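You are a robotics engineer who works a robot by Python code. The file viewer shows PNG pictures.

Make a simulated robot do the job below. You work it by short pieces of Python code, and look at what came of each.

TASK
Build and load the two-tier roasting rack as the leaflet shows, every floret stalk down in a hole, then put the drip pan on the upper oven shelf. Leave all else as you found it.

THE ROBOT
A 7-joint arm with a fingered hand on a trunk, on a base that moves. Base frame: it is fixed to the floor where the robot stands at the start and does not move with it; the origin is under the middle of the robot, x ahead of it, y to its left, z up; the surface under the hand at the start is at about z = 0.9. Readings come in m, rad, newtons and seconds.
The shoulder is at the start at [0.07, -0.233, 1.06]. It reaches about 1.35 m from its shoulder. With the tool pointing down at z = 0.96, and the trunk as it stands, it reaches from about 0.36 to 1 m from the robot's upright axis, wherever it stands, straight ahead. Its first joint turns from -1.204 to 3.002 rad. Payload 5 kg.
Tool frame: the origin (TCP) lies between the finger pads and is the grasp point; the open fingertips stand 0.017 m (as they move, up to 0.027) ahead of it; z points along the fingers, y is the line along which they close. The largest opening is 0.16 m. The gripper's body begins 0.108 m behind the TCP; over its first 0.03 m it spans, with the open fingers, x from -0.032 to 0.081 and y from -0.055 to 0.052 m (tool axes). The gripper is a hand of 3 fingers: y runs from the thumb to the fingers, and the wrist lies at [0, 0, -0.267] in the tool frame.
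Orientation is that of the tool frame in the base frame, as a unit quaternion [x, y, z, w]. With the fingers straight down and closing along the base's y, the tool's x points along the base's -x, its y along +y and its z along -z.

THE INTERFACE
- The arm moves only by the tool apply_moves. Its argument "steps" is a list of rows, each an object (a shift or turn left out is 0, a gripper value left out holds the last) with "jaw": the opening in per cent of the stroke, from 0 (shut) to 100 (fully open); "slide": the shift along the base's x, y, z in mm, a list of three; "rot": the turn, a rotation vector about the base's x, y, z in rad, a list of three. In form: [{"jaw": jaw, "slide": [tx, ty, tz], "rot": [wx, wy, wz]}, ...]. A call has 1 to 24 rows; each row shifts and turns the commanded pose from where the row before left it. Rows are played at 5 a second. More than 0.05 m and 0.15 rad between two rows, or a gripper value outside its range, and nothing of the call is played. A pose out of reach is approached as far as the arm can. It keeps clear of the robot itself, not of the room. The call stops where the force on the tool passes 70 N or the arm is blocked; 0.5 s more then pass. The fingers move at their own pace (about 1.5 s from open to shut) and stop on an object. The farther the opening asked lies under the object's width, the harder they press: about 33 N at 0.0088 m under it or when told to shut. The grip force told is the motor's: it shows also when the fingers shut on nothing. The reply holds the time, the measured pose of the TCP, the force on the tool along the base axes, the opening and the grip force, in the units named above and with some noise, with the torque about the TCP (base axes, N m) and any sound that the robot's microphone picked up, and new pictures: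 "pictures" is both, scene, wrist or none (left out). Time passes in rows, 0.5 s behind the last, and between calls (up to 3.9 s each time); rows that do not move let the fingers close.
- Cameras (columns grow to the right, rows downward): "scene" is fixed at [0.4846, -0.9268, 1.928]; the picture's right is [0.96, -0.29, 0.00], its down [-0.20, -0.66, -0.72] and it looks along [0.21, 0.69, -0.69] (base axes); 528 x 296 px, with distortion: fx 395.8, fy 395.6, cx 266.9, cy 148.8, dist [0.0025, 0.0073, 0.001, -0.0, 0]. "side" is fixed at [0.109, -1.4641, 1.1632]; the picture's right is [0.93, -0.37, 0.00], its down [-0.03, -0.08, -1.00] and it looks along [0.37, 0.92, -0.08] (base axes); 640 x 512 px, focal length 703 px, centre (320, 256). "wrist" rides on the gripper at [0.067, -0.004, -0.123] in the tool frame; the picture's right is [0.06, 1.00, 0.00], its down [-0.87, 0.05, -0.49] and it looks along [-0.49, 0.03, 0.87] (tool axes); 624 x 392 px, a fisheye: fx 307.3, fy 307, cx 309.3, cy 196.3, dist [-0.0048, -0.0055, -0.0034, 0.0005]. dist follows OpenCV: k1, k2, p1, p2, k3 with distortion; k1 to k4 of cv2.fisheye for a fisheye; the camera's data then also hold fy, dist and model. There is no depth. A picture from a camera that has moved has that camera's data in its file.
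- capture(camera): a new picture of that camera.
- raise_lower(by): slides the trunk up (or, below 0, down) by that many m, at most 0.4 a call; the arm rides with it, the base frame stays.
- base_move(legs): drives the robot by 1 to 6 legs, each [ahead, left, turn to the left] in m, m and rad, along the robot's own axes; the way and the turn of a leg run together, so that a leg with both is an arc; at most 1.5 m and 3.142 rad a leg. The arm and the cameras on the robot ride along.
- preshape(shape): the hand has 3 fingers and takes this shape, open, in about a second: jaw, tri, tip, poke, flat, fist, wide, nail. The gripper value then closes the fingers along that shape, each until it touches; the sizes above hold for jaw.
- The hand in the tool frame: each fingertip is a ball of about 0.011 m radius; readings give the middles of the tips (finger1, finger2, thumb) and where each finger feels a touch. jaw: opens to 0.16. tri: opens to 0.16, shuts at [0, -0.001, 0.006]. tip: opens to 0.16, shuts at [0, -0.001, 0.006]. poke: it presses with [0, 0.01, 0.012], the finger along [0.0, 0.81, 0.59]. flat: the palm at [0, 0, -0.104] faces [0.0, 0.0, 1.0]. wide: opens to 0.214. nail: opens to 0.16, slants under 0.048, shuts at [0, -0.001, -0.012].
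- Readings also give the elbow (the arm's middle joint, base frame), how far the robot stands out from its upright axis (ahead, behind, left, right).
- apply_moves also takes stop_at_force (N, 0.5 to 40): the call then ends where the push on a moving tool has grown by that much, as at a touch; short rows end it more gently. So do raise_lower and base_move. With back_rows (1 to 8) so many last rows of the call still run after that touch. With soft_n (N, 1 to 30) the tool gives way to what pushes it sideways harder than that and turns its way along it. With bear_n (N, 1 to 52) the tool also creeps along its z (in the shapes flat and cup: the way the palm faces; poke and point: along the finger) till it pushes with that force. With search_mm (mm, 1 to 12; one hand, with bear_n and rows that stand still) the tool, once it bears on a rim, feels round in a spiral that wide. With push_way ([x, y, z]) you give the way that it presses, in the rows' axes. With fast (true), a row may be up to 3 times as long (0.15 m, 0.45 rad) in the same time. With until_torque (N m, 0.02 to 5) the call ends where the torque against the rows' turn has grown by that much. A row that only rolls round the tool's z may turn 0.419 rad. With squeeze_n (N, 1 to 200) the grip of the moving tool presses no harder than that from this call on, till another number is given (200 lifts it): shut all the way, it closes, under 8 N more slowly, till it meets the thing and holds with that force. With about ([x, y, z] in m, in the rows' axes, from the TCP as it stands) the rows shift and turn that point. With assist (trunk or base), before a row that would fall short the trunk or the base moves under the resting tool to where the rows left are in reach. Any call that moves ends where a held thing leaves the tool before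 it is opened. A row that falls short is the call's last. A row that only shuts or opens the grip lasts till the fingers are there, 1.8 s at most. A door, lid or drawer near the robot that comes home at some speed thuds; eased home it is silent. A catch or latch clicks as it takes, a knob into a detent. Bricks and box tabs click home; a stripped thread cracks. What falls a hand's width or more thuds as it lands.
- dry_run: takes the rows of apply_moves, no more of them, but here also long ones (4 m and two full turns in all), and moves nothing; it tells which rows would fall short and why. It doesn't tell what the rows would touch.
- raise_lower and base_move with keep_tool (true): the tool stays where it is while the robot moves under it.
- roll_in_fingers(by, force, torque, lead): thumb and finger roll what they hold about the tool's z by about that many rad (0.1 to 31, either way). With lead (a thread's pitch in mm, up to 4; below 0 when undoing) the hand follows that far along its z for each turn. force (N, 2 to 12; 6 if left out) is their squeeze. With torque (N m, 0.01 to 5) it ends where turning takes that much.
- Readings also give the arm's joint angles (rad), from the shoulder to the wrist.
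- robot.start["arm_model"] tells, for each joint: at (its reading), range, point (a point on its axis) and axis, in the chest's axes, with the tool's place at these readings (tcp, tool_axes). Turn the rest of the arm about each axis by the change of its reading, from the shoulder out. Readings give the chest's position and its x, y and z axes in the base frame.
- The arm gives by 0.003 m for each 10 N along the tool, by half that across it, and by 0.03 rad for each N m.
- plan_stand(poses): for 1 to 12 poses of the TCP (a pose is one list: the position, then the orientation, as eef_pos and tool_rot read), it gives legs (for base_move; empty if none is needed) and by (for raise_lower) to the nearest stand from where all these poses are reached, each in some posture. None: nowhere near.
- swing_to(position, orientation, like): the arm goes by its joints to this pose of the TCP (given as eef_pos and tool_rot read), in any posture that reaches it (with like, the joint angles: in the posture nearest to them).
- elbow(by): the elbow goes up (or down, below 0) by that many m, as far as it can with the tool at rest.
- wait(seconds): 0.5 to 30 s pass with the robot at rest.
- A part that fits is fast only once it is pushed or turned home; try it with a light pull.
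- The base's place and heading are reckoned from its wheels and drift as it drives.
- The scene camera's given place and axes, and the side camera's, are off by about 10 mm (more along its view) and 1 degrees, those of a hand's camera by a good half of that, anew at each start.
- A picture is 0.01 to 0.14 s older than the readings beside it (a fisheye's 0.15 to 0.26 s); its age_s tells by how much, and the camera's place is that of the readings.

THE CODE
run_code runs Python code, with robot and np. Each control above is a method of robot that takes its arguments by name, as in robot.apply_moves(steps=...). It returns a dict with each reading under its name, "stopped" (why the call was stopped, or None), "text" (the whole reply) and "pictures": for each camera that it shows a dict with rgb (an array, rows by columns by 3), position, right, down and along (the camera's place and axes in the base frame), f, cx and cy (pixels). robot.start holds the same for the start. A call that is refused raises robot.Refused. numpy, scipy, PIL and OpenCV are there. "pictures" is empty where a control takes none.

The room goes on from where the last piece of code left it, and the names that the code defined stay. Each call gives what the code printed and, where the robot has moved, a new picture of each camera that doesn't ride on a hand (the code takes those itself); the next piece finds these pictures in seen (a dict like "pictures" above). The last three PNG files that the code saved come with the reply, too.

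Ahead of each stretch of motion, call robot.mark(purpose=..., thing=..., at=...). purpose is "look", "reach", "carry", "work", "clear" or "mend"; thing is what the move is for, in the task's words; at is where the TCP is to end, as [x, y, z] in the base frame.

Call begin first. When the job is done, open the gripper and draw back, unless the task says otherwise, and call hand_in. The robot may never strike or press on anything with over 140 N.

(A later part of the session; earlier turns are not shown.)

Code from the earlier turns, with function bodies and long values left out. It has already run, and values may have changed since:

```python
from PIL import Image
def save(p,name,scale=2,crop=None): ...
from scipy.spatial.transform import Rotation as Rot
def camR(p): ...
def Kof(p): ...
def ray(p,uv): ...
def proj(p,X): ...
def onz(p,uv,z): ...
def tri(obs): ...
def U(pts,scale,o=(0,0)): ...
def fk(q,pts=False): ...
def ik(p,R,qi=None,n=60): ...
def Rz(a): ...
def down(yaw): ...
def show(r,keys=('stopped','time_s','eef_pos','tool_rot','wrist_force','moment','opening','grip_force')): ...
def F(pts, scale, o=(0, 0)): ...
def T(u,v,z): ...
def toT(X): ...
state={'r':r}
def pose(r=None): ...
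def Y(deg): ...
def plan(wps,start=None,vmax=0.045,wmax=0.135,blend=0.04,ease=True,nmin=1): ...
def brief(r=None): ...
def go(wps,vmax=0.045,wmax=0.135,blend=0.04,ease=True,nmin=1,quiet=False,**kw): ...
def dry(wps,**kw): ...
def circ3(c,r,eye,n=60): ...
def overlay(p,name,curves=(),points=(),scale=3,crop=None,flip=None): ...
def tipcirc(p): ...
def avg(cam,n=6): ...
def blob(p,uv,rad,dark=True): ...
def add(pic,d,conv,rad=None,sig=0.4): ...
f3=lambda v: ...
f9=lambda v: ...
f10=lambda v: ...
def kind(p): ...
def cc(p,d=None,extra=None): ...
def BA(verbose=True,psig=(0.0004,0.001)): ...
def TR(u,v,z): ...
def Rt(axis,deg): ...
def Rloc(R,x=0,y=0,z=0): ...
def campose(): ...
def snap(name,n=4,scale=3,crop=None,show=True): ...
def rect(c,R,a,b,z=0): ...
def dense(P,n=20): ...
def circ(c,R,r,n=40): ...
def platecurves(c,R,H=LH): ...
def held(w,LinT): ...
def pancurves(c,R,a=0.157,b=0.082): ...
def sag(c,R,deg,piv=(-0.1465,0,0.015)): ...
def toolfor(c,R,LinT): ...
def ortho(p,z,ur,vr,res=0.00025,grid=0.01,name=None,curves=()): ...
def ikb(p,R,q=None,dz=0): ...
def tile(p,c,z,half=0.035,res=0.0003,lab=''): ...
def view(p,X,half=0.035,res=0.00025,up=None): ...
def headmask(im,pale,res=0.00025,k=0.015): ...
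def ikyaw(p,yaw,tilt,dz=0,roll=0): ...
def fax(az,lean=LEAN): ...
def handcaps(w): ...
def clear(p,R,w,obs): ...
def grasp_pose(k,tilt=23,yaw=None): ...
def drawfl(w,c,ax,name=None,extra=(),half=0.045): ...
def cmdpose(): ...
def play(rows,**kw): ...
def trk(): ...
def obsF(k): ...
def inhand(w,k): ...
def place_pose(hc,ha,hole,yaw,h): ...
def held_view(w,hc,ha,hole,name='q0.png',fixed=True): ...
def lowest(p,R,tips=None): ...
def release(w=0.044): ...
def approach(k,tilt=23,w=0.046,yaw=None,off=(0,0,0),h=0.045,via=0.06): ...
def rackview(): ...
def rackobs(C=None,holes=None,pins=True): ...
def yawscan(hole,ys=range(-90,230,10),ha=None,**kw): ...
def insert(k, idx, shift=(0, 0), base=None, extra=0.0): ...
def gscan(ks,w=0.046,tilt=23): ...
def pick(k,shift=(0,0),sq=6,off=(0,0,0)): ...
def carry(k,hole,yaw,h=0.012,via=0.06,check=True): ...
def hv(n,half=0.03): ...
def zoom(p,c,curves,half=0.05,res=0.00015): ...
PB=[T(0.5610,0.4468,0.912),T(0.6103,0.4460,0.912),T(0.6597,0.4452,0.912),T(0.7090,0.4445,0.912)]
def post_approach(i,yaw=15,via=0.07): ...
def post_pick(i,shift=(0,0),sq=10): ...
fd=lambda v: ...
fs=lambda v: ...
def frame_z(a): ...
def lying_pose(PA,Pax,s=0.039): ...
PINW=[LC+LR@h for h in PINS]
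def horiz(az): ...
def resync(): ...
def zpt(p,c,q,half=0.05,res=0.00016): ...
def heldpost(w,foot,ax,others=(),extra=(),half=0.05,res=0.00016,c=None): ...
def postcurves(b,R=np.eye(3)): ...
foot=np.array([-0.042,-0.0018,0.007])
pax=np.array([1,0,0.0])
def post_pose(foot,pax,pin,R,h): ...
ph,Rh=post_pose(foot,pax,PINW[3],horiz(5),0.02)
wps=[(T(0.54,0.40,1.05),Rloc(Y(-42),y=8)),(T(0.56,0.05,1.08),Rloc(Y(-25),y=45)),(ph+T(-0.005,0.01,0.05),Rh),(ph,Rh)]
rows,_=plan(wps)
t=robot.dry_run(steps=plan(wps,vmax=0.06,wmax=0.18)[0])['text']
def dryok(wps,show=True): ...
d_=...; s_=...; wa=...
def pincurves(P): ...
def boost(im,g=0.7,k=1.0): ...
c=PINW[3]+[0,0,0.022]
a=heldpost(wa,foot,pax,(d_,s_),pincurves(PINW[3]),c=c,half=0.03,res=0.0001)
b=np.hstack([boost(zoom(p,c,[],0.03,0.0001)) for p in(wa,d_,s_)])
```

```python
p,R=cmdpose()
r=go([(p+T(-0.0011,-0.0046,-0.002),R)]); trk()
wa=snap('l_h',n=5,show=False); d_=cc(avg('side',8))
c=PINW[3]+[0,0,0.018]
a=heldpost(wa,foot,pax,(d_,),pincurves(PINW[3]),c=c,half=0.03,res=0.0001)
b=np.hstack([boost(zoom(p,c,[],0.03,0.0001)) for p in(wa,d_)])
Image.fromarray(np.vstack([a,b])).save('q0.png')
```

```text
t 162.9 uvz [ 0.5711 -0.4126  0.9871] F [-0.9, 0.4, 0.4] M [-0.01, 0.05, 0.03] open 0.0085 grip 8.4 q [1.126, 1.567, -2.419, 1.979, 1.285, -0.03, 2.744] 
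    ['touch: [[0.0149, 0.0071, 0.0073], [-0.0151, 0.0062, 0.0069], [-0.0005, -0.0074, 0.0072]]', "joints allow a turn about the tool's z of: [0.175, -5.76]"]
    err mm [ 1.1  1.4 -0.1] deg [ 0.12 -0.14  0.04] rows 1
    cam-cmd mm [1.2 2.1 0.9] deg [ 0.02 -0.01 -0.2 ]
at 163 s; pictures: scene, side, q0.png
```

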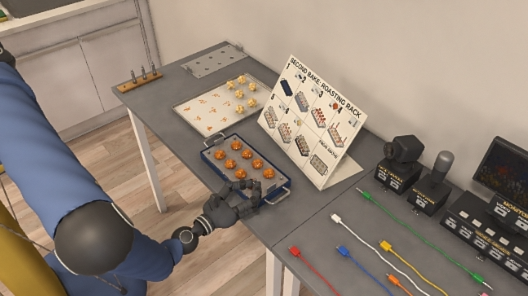

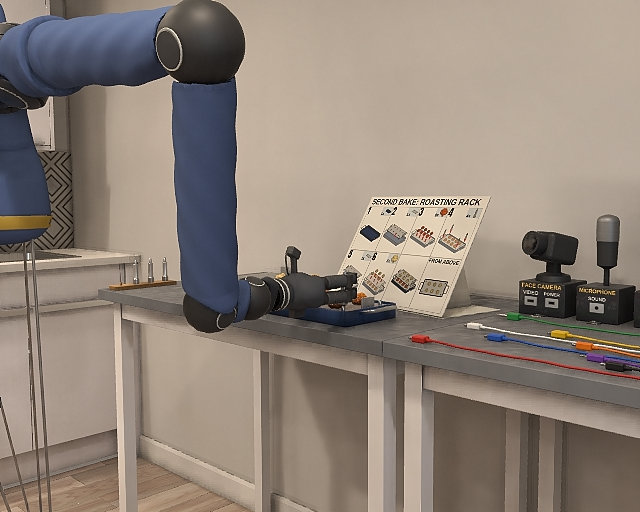

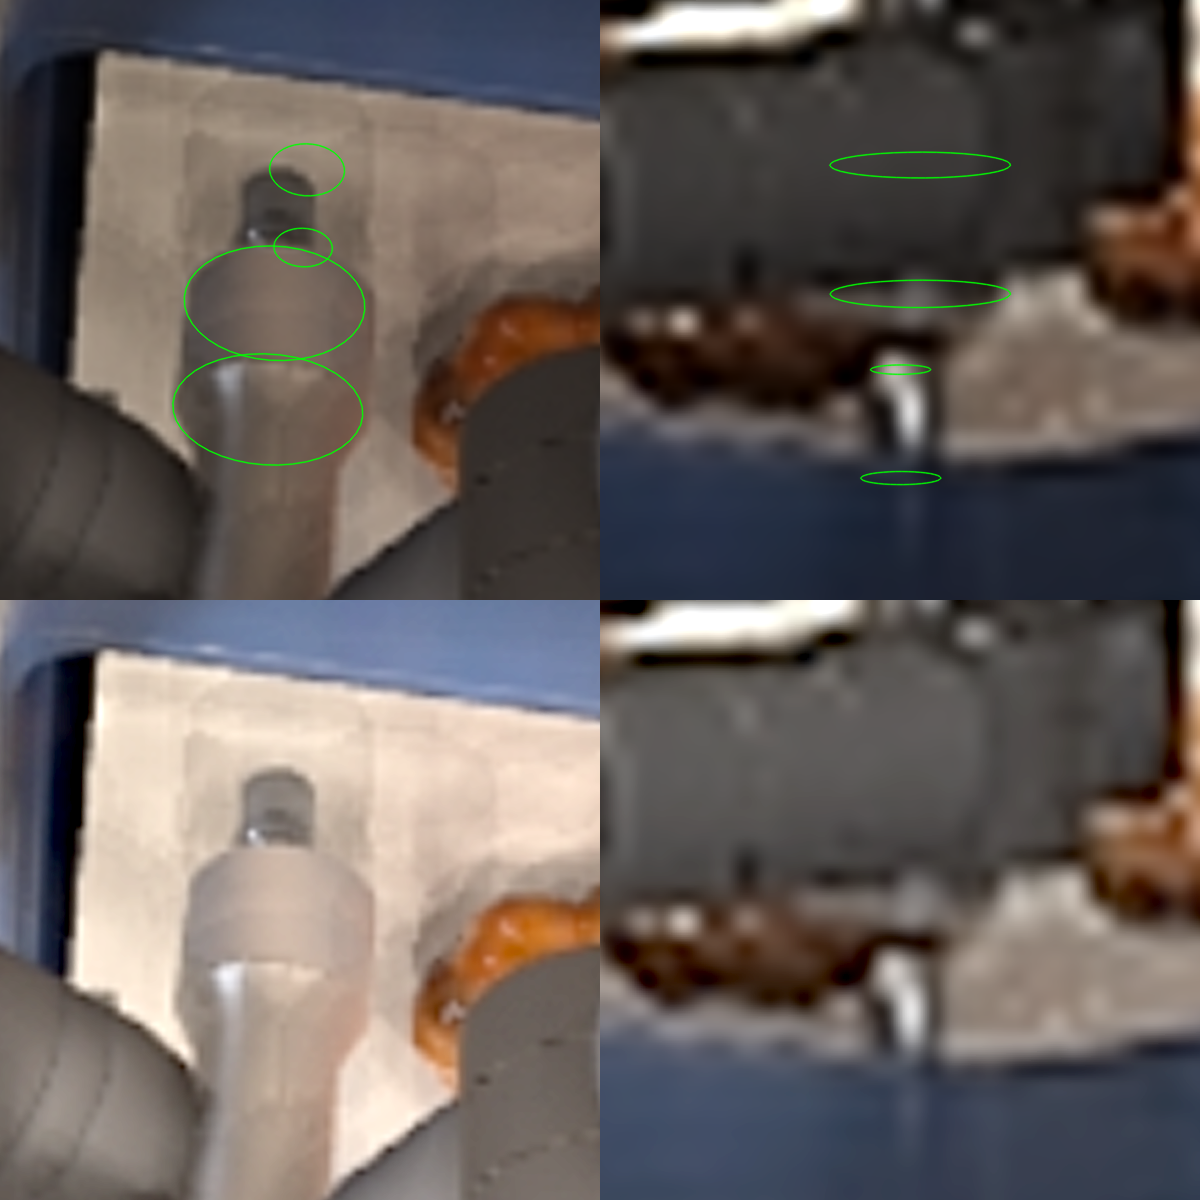

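```python
p,R=cmdpose(); z0=pose()[0][2]
r=go([(p+T(-0.0008,-0.0002,-0.001),R),(p+T(-0.0008,-0.0002,-0.019),R)],vmax=0.002,ease=False,blend=0.0005,stop_at_force=3.5); print('went',z0-pose()[0][2])
wa=snap('l_i',n=5,show=False); d_=cc(avg('side',8))
c=PINW[3]+[0,0,0.018]
Image.fromarray(np.hstack([boost(zoom(p,c,[],0.03,0.0001)) for p in(wa,d_)])).save('q0.png')
```

```text
t 165.5 uvz [ 0.569  -0.4136  0.9719] F [-0.7, 0.2, -2.4] M [-0.02, 0.0, 0.0] open 0.0092 grip 10.6 q [1.058, 1.548, -2.372, 1.958, 1.309, -0.033, 2.751] STOP:stopped in row 10: the force on the tool changed by as much as was asked; the commanded pose now lies on the row's line, as far along as the tool got
    ['touch: [[0.0153, 0.0058, 0.0078], [-0.0147, 0.0055, 0.0078], [0.0005, -0.0075, 0.007]]', "joints allow a turn about the tool's z of: [0.175, -5.76]", 'heard: snap', "stopped in row 10: the force on the tool changed by as much as was asked; the commanded pose now lies on the row's line, as far along as the tool got"]
    err mm [-0.2  0.6  3.7] deg [ 0.18 -0.04 -0.21] rows 10
went 0.015199999999999991
at 165 s; pictures: scene, side, q0.png
```

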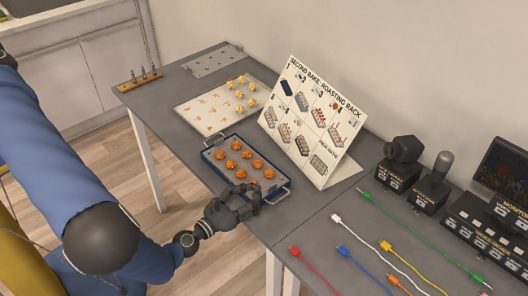

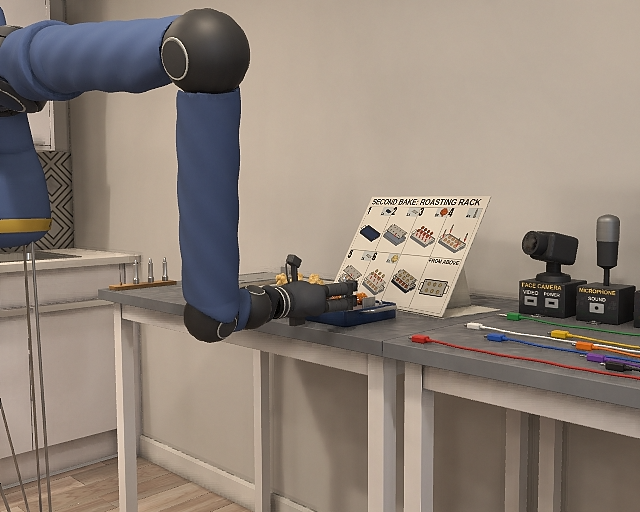

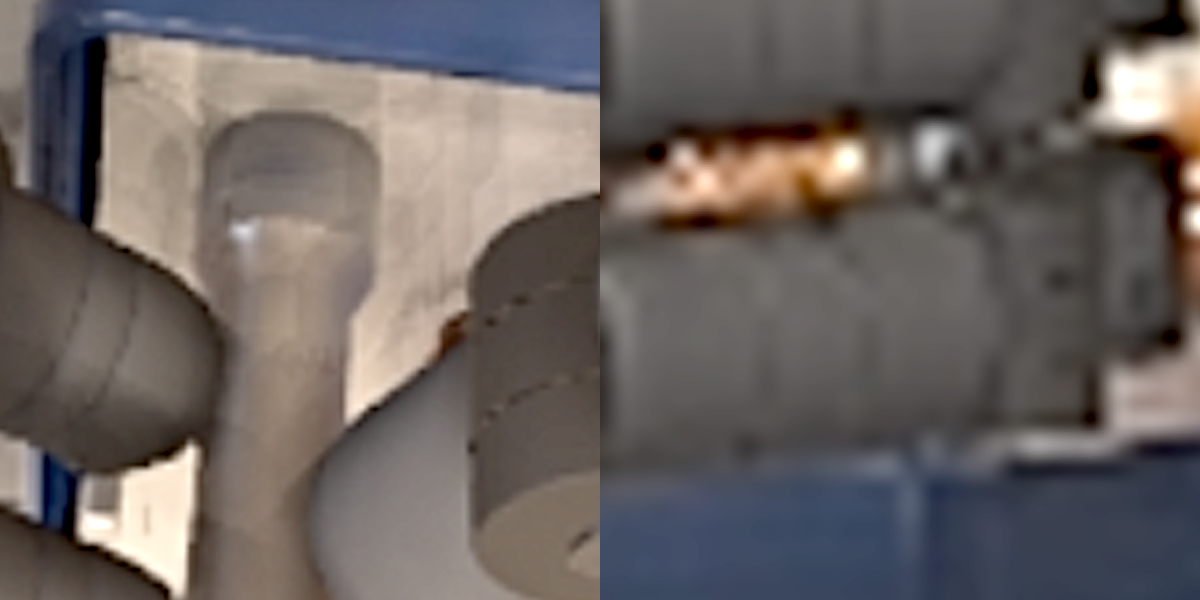

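```python
p,R=cmdpose(); robot.mark(purpose='clear',thing='post 1',at=list(p+T(-0.055,0,0.045)))
r=play([{'jaw':15}]); state['jaw']=0.024
r=go([(p-R[:,2]*0.035+[0,0,0.006],R),(p-R[:,2]*0.055+[0,0,0.05],R)],vmax=0.025)
r=robot.preshape(shape='tip'); state['r']=r; state['jaw']=0.16; brief(); print(r['fingertips'])
wa=snap('l_j',n=3); save(avg('side',4),'q1.png',10,(240,250,410,335))
```

```text
t 168.5 uvz [ 0.5131 -0.4161  1.0225] F [-0.2, -1.0, 0.3] M [0.01, 0.02, 0.03] open 0.0228 grip 0.0 q [1.016, 1.667, -2.354, 2.053, 1.295, 0.045, 2.719] 
    ["joints allow a turn about the tool's z of: [0.175, -5.76]"]
    err mm [-0.7  1.   1.1] deg [-0.09  0.02  0.02] rows 5
t 169.4 uvz [ 0.5132 -0.4161  1.0224] F [1.0, 0.2, -0.1] M [-0.02, 0.01, -0.01] open 0.1594 grip 0.1 q [1.016, 1.665, -2.356, 2.051, 1.297, 0.047, 2.719] 
[[0.0154, 0.0884, 0.0082], [-0.0143, 0.0896, 0.007], [-0.0001, -0.091, 0.0062]]
at 169 s; pictures: scene, side, l_j.png, q1.png
```

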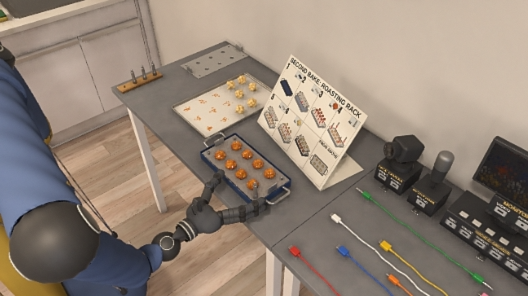

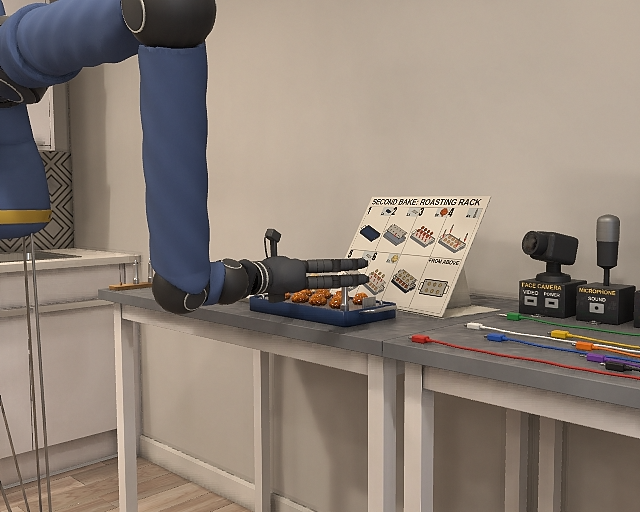

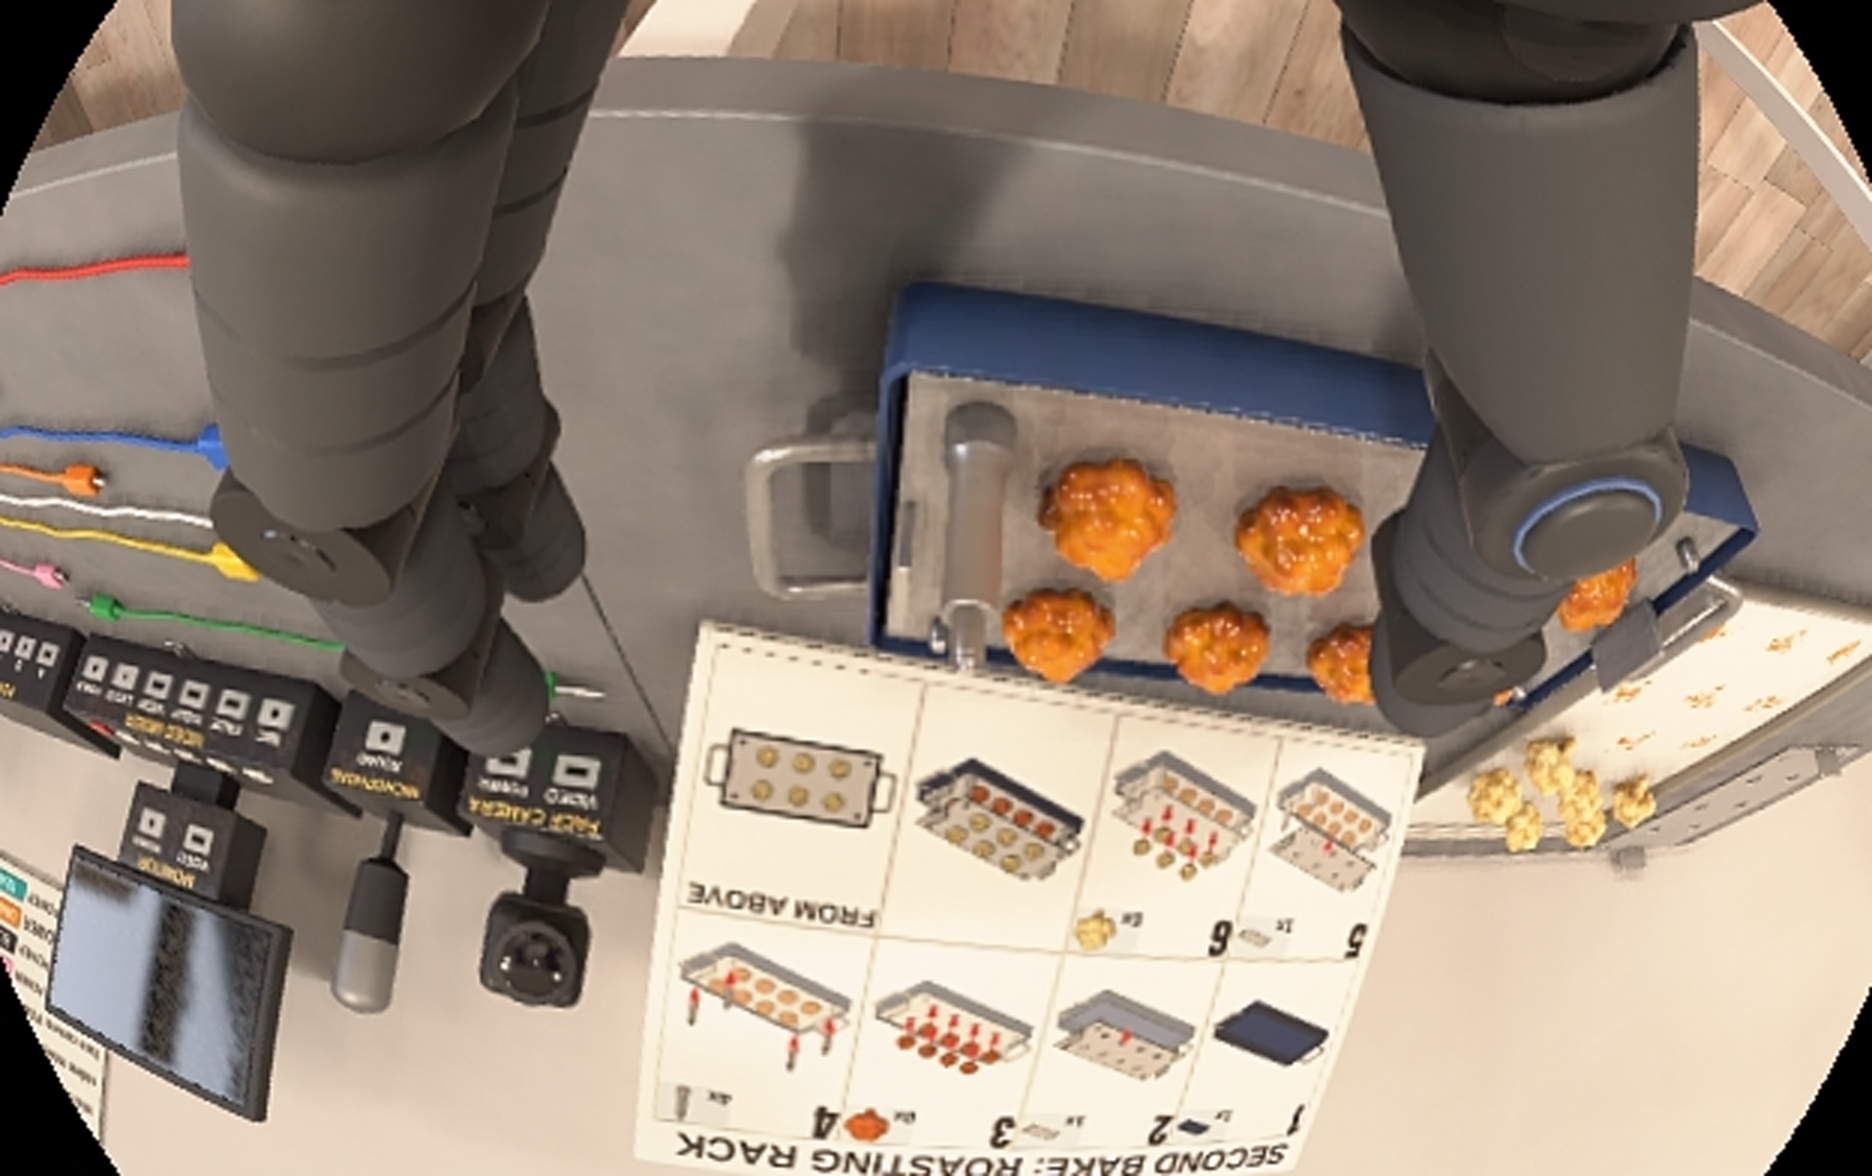

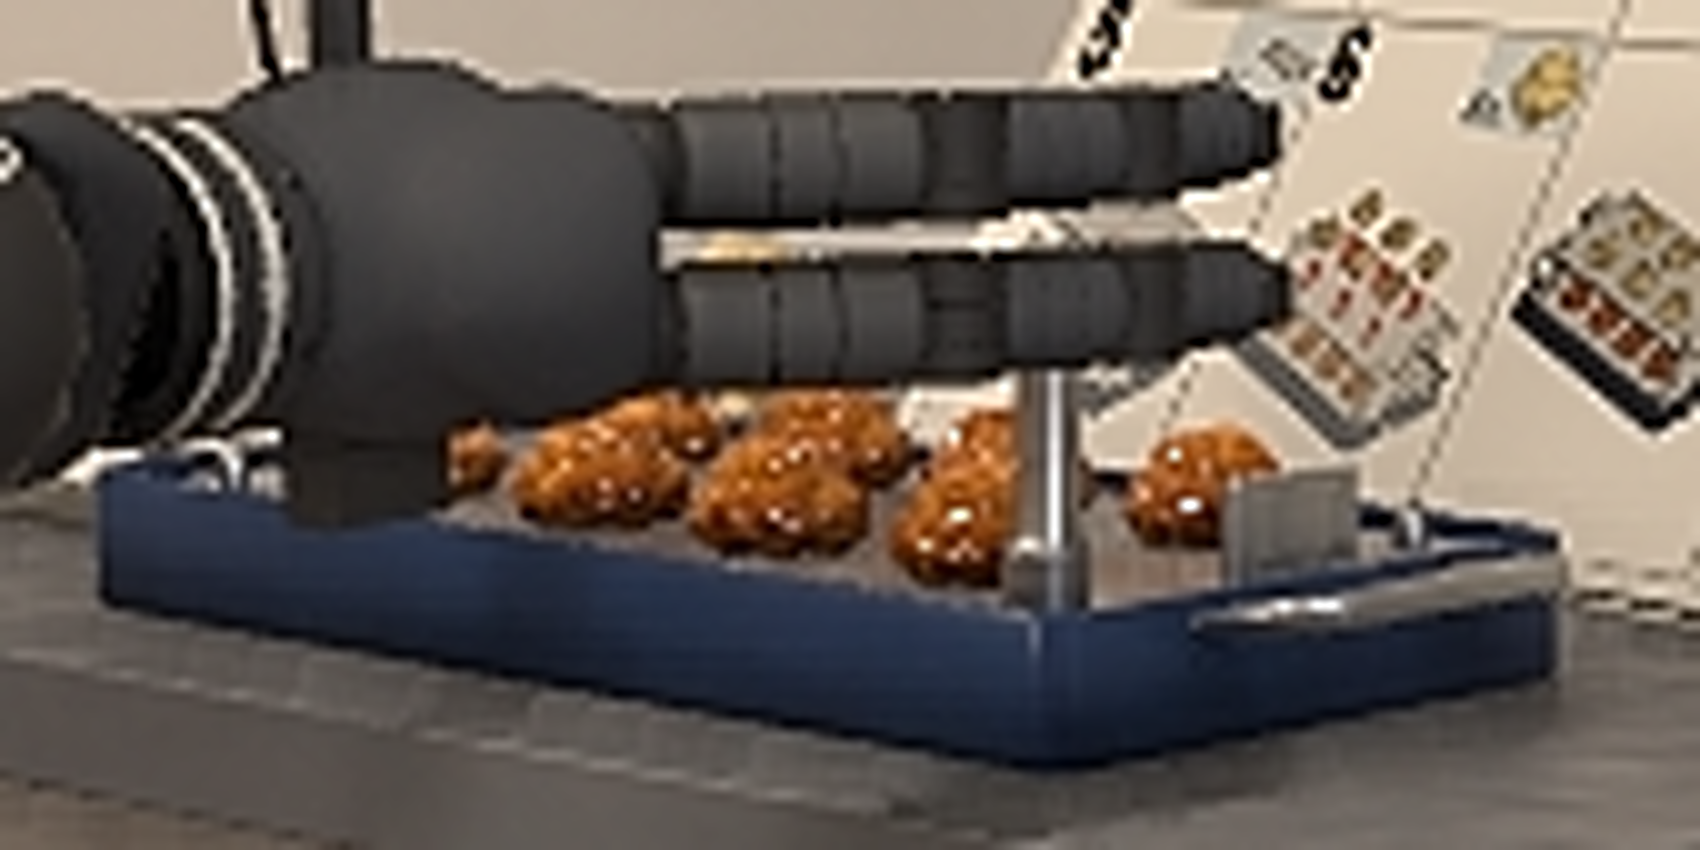

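```python
PIN_T=np.array([0.0075,-0.0005,0.052])
i=3; R=Y(-25); pg=PB[i]-R@PIN_T; p,R0_=cmdpose()
wps=[(p+T(0.01,0.04,0.05),Rloc(R0_,y=-10),0.14),(T(0.60,-0.08,1.10),Rloc(Y(-60),y=10),0.03),(pg+T(-0.01,-0.04,0.08),R,0.026),(pg+[0,0,0.045],R,0.026)]
if dryok(wps+[(pg,R)]):
    robot.mark(purpose='reach',thing='post 2',at=list(pg))
    r=go(wps,blend=0.08); trk(); state['g']=(pg,R,0.026); print(r['fingertips'])
    wa=snap('a_P3',n=3); Image.fromarray(zoom(wa,PB[i]+[0,0,0.04],postcurves(PB[i]),0.045,0.00012)).save('q0.png')
```

```text
t 177.9 uvz [0.7172 0.442  1.0083] F [0.2, -0.8, -0.4] M [-0.01, -0.01, -0.02] open 0.0271 grip 0.1 q [1.792, -0.047, -1.967, 1.578, -1.161, 0.216, 2.063] 
    ["joints allow a turn about the tool's z of: [1.047, -5.411]"]
    err mm [ 0.5 -0.8 -0.7] deg [ 0.12  0.23 -0.08] rows 32
    cam-cmd mm [ 0.5 -1.1 -0.6] deg [ 0.12  0.16 -0.22]
[[0.015, 0.0242, 0.0062], [-0.0153, 0.0237, 0.0065], [-0.0007, -0.0252, 0.0049]]
at 178 s; pictures: scene, side, a_P3.png, q0.png
```

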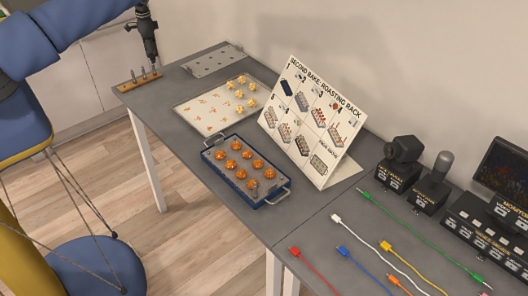

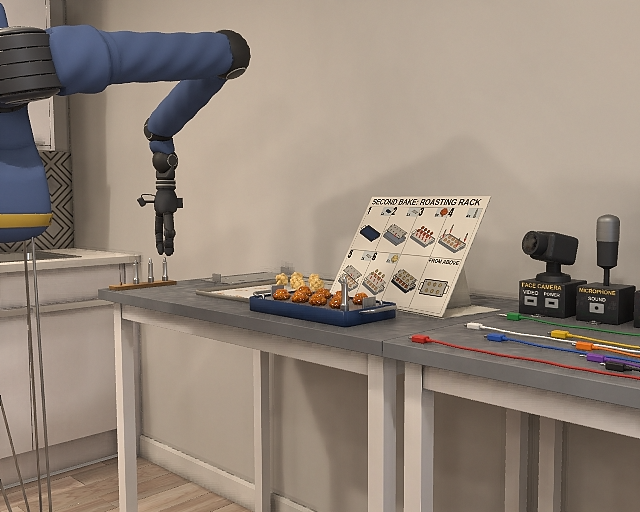

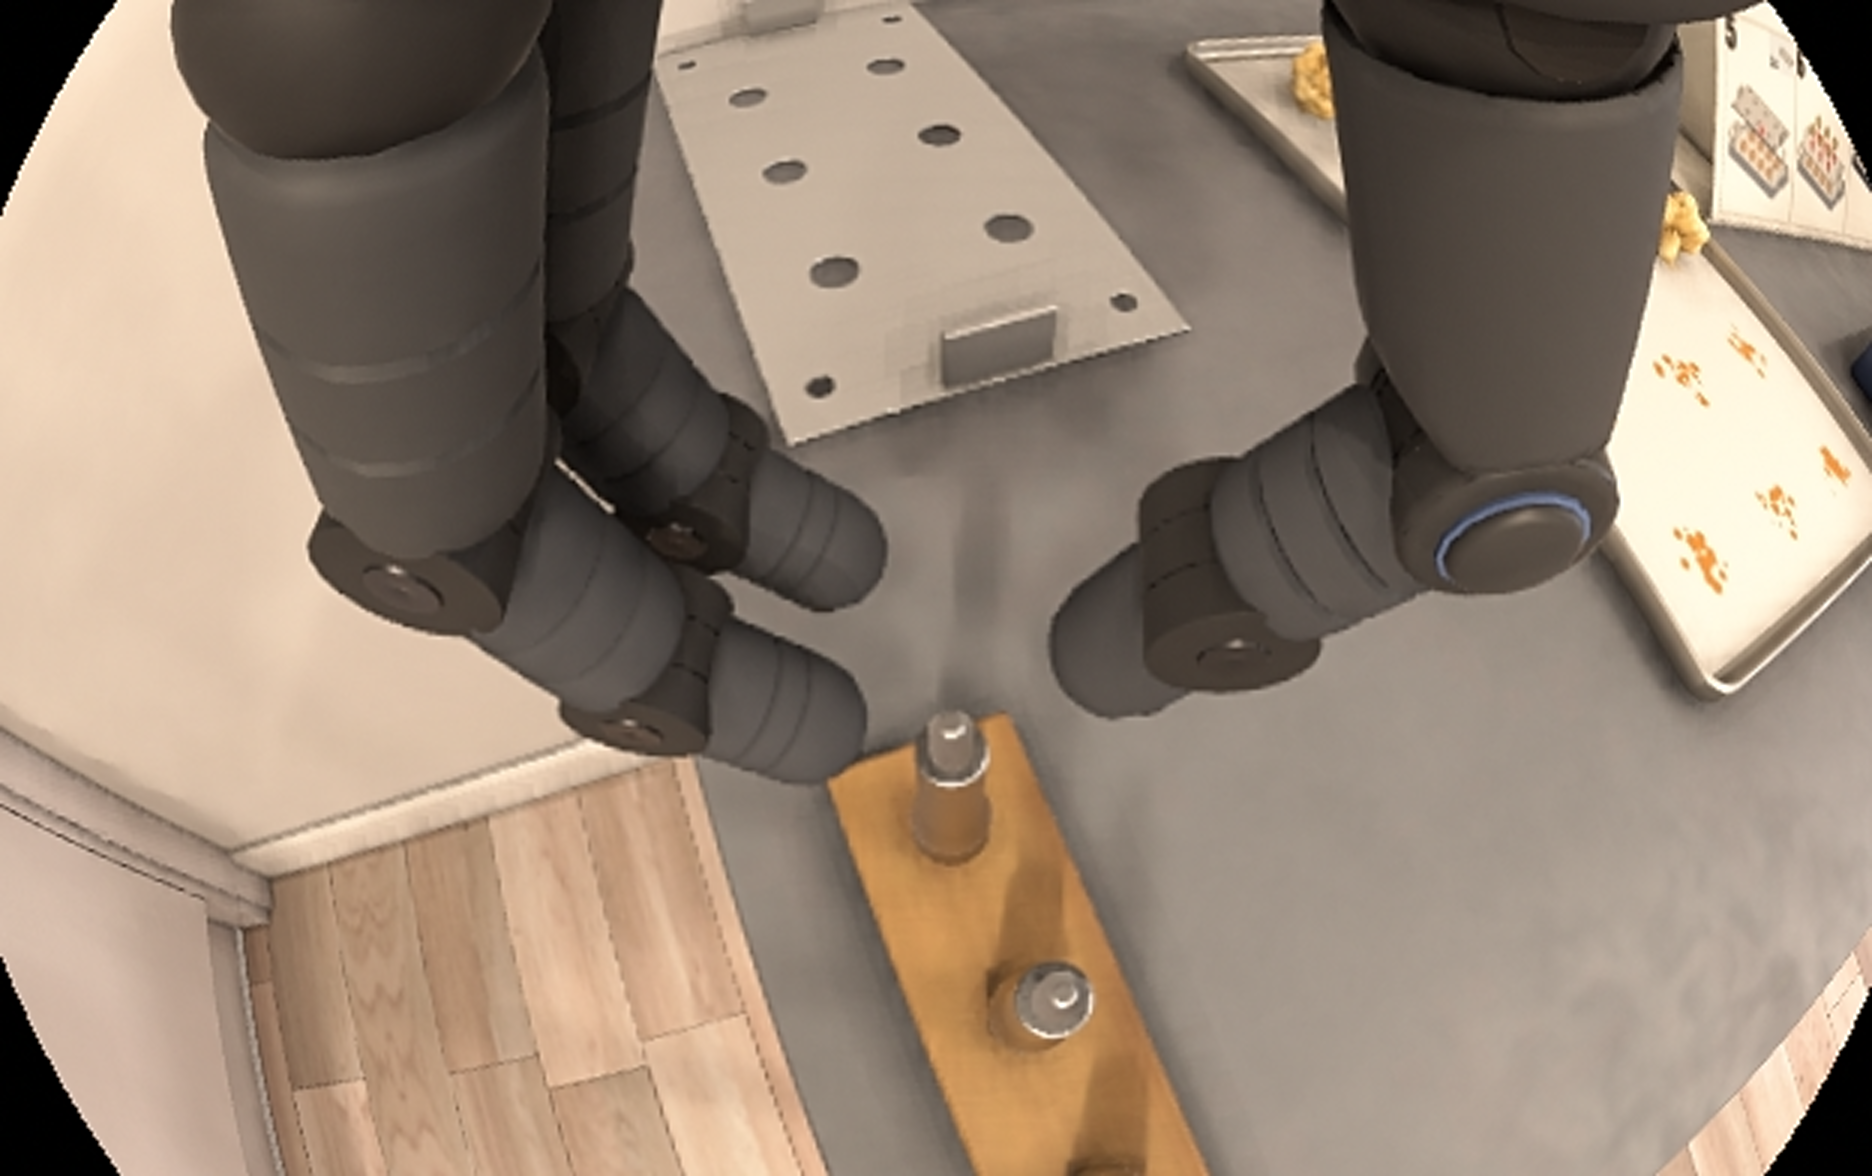

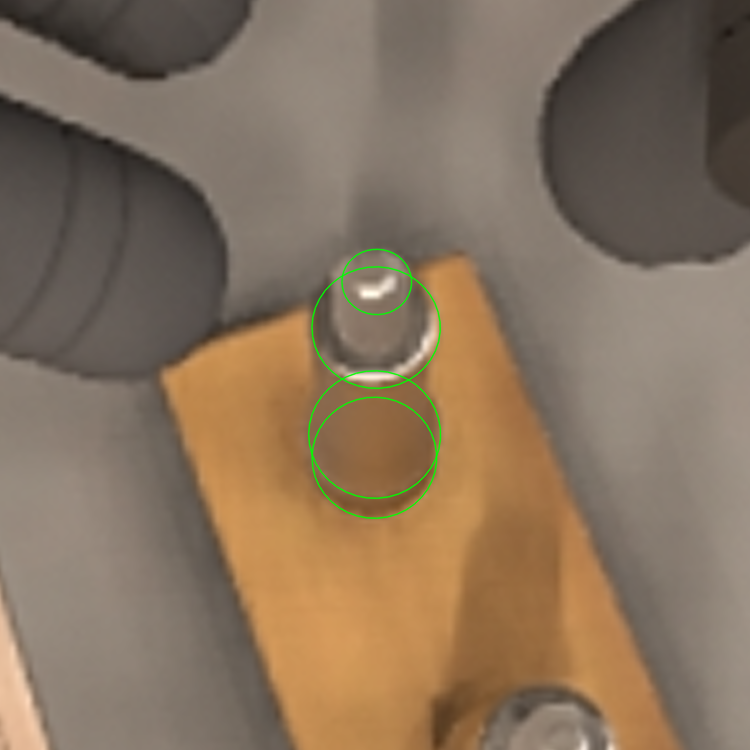

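```python
def post_pick(i,shift=(0,0),sq=12):
    _,R,w=state['g']; PB[i]=PB[i]+T(shift[0],shift[1],0)/1000; pg=PB[i]-R@PIN_T
    e=campose()[0]-cmdpose()[0]; pg=pg-0.7*e*[1,1,0]
    go([(pg,R,0.018)],vmax=0.02,quiet=True)
    wb=snap('b_P%d'%i,show=False,n=2)
    r=play([{'jaw':0},{'jaw':0},{'jaw':0}],squeeze_n=sq); state['jaw']=0; brief(); print(r['fingertips'])
    wc=snap('c_P%d'%i,show=False,n=3)
    return np.hstack([heldpost(x,PIN_T,np.array([0,0,-1.]),half=0.04,res=0.00013) for x in(wb,wc)]+[zoom(cc(avg('side',4)),PB[i]+[0,0,0.04],postcurves(PB[i]),0.04,0.00013)])
Image.fromarray(post_pick(3,(0,0.3))).save('q0.png')
```

```text
t 180.6 uvz [0.7148 0.4444 0.966 ] F [-0.7, 1.2, 0.5] M [0.0, 0.02, 0.01] open 0.003 grip 12.0 q [1.742, -0.061, -2.004, 1.553, -1.127, 0.176, 2.054] 
    ['mean force: [-0.01, 0.26, 0.19]', 'touch: [[0.0103, 0.0095, 0.0059], -, [0.0029, -0.0023, 0.0044]]', "joints allow a turn about the tool's z of: [1.047, -5.411]"]
[[0.0148, 0.0167, 0.0074], [-0.0145, 0.0041, 0.0029], [-0.0001, -0.011, 0.0042]]
at 181 s; pictures: scene, side, q0.png
```

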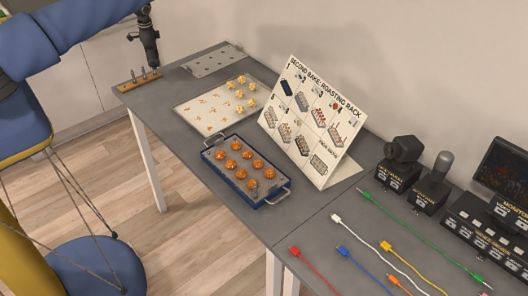

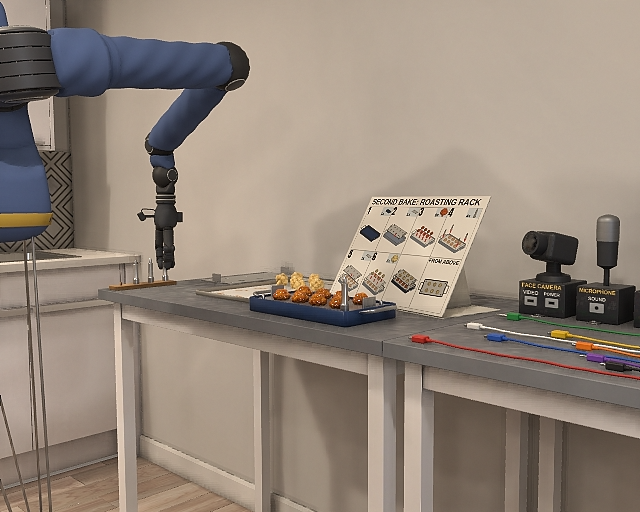

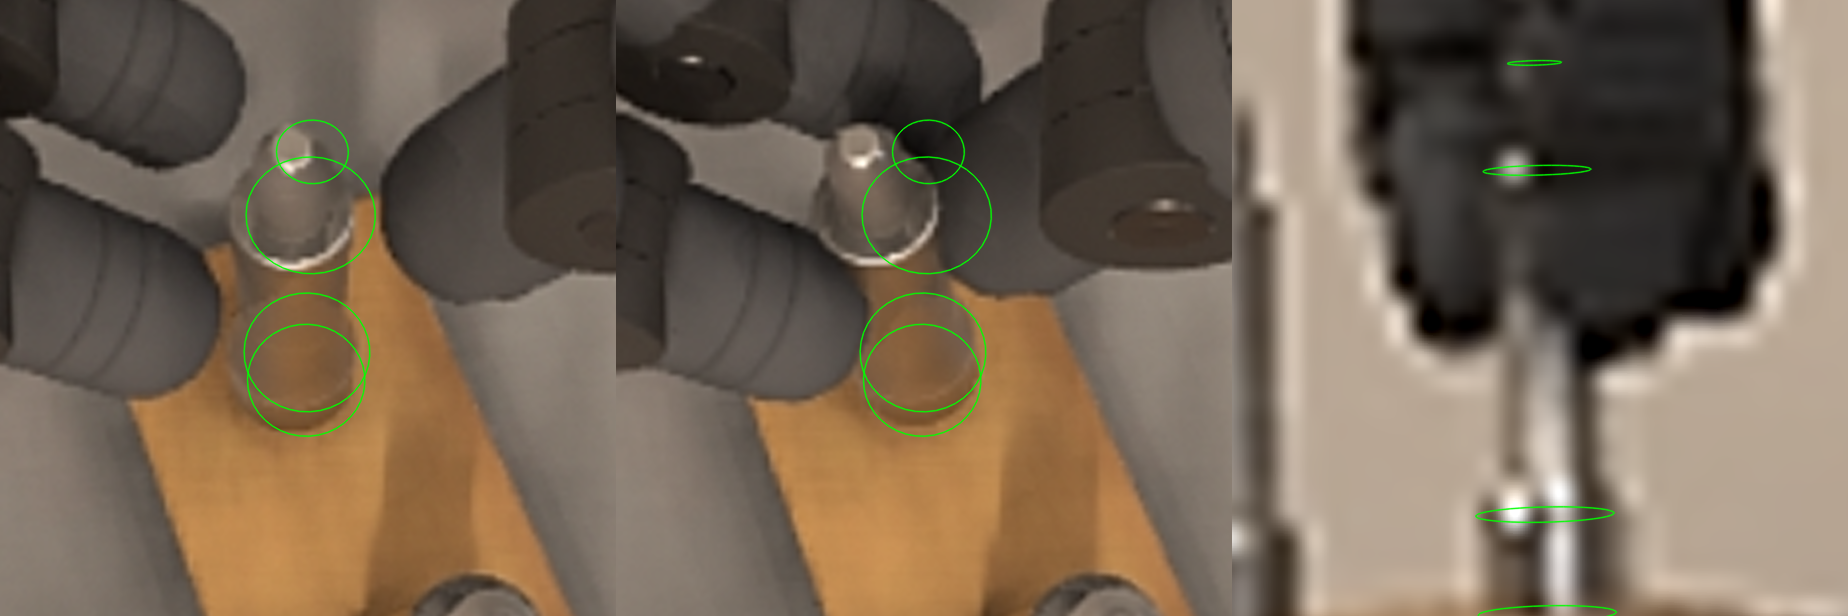

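```python
import inspect
import dis
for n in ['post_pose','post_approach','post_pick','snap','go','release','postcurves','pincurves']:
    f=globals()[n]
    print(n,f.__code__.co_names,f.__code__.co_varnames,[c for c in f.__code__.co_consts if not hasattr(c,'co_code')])
w=snap('pk3',show=False)
print(w.keys())
foot=np.array([0.007,0.0005,0.052]); ax=np.array([0,0.078,-1.0]); ax/=np.linalg.norm(ax)
im=heldpost(w,foot,ax)
from PIL import Image
Image.fromarray(boost(im)).save('q0.png')
print(toT(w['tcp']))
```

```text
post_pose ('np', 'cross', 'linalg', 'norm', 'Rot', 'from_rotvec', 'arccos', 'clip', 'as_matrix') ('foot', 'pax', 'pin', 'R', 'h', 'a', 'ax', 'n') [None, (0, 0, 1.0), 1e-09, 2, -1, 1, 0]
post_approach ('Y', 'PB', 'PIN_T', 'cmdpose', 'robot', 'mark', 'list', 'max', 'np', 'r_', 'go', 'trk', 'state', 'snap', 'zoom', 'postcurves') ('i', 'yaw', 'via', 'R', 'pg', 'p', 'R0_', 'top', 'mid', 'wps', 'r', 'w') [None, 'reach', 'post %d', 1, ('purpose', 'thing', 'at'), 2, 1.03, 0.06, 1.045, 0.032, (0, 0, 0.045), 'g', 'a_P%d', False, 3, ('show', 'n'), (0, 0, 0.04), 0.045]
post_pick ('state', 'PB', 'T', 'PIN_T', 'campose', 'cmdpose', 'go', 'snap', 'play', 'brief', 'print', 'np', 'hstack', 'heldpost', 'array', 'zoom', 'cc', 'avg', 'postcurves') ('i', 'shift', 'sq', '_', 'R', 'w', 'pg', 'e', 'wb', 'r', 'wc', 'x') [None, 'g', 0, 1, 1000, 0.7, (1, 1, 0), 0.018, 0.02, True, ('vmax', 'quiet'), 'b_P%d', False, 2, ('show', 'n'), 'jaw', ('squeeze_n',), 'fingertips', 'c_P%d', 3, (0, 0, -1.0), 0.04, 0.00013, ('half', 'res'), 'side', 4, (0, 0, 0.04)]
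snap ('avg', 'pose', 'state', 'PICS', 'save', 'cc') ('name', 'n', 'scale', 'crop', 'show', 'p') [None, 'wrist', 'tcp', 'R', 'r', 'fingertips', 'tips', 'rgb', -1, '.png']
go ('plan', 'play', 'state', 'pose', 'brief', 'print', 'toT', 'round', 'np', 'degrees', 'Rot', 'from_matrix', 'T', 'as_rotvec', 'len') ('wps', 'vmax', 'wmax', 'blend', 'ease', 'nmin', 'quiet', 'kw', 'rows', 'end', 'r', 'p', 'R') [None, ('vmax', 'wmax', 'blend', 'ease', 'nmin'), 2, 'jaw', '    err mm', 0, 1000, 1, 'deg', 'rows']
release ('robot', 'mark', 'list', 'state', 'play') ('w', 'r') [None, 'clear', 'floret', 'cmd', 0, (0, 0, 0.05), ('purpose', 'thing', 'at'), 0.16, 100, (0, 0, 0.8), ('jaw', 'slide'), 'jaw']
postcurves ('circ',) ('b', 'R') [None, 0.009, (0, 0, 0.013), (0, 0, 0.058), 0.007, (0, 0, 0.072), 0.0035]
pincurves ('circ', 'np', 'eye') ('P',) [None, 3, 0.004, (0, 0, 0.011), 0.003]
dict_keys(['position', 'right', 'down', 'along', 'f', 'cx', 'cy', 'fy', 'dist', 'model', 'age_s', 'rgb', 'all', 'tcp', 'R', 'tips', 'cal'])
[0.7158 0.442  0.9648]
at 181 s; pictures: q0.png
```

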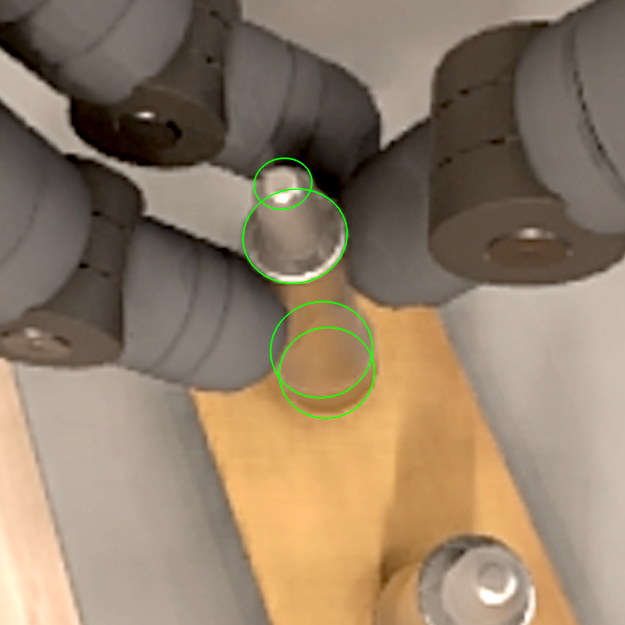

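```python
p,R=cmdpose()
robot.mark(purpose='carry',thing='post',at=list(PINW[2]+[0,0,0.055]))
a=R@np.array([0,0.04,-1.0]); a/=np.linalg.norm(a)
r=go([(p+a*0.022,R,0.0),(p+a*0.022+[0,0,0.04],R,0.0)],vmax=0.016,blend=0.01)
print(r['text'])
w=snap('lift3',show=False)
s=cc(avg('side',4))
im=heldpost(w,foot,ax,others=(s,))
Image.fromarray(boost(im)).save('q0.png')
```

```text
t 182.2 uvz [0.7162 0.4431 1.025 ] F [0.2, -0.4, 0.5] M [-0.01, -0.02, 0.01] open 0.0028 grip 12.4 q [1.806, -0.045, -1.955, 1.58, -1.171, 0.23, 2.065] 
    ['touch: [[0.0101, 0.0096, 0.0066], -, [0.0038, -0.0017, 0.0052]]', "joints allow a turn about the tool's z of: [1.047, -4.014]"]
    err mm [-0.4 -1.5 -1. ] deg [ 0.12  0.23 -0.08] rows 6
time_s: 182.2
eef_pos: [0.4777, 0.6936, 1.025]
tool_rot: [0.012, 1.0, 0.001, -0.002]
wrist_force: [0.2, -0.4, 0.5]
moment: [-0.01, -0.02, 0.01]
opening: 0.0028
grip_force: 12.4
shape: tip
fingertips: [[0.0148, 0.0167, 0.0074], [-0.0145, 0.0041, 0.0029], [-0.0001, -0.011, 0.0042]]
touch: [[0.0101, 0.0096, 0.0066], -, [0.0038, -0.0017, 0.0052]]
joint angles: [1.806, -0.045, -1.955, 1.58, -1.171, 0.23, 2.065]
elbow: [0.5641, 0.3005, 1.5393]
joints allow a turn about the tool's z of: [1.047, -4.014]
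trunk travel left (down, up): [-0.81, 0.13]
robot x, y, heading: [-0.0705, 0.2111, 0.408]
stands out: [0.748, 0.28, 0.296, 0.307]
chest position: [-0.0647, 0.2125, 1.4227]
chest axes: [[0.9169, 0.3991, -0.0051], [-0.3991, 0.9169, 0.0008], [0.005, 0.0013, 1.0]]
at 182 s; pictures: scene, side, q0.png
```

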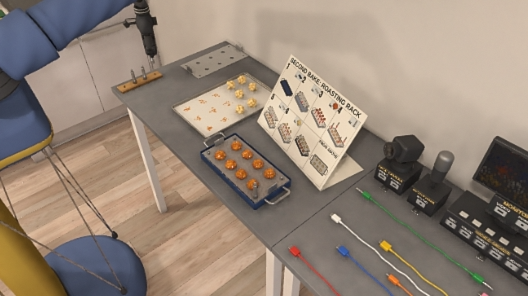

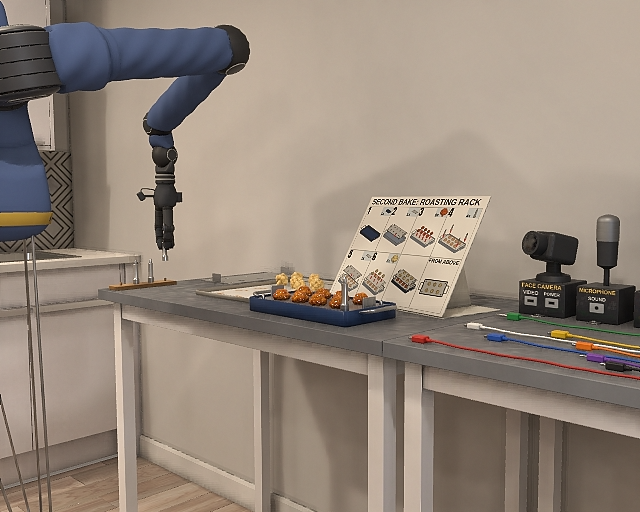

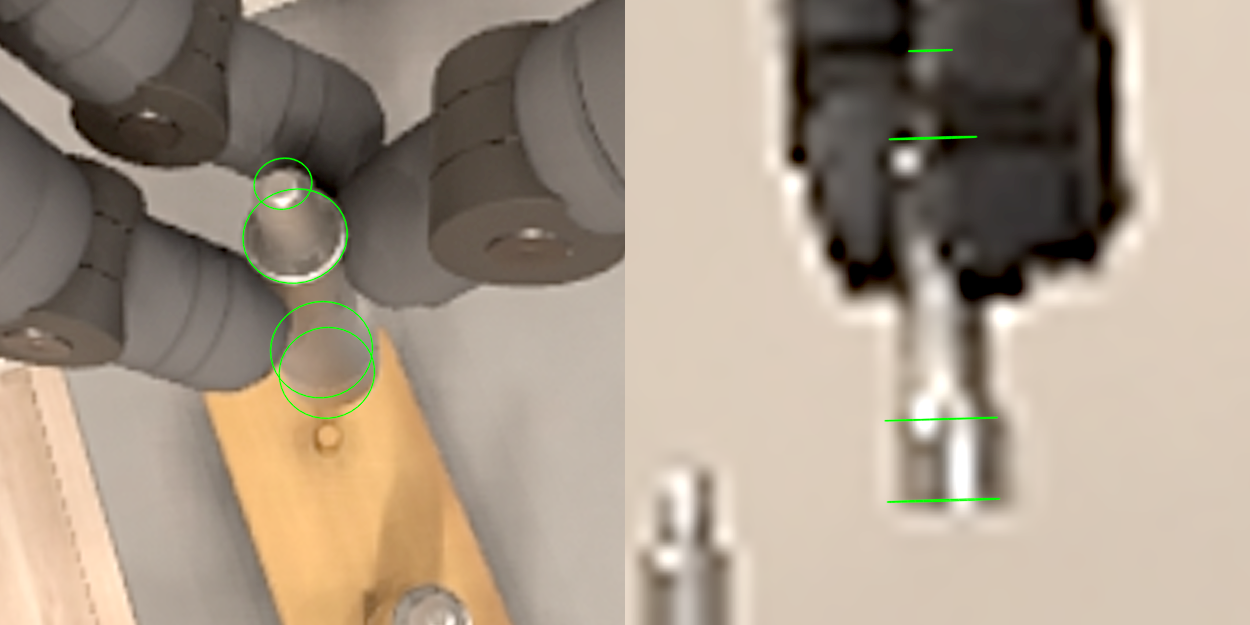

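```python
w=snap('lift3b',n=8,show=False)
foot=np.array([0.0058,0.0002,0.0525]); sh=np.array([0.0068,0.0052,-0.0053]); ax=(sh-foot)/np.linalg.norm(sh-foot)
f=w['tcp']+w['R']@foot; a=w['R']@ax
im=np.hstack([zoom(w,f+a*0.035,[],0.03,0.0001),zoom(w,f+a*0.035,postcurves(f,frame_z(a)),0.03,0.0001)])
Image.fromarray(boost(im,0.8,1.6)).save('q0.png')
print(np.degrees(np.arccos(-ax[2])))
```

```text
5.041486643137739
at 182 s; pictures: q0.png
```

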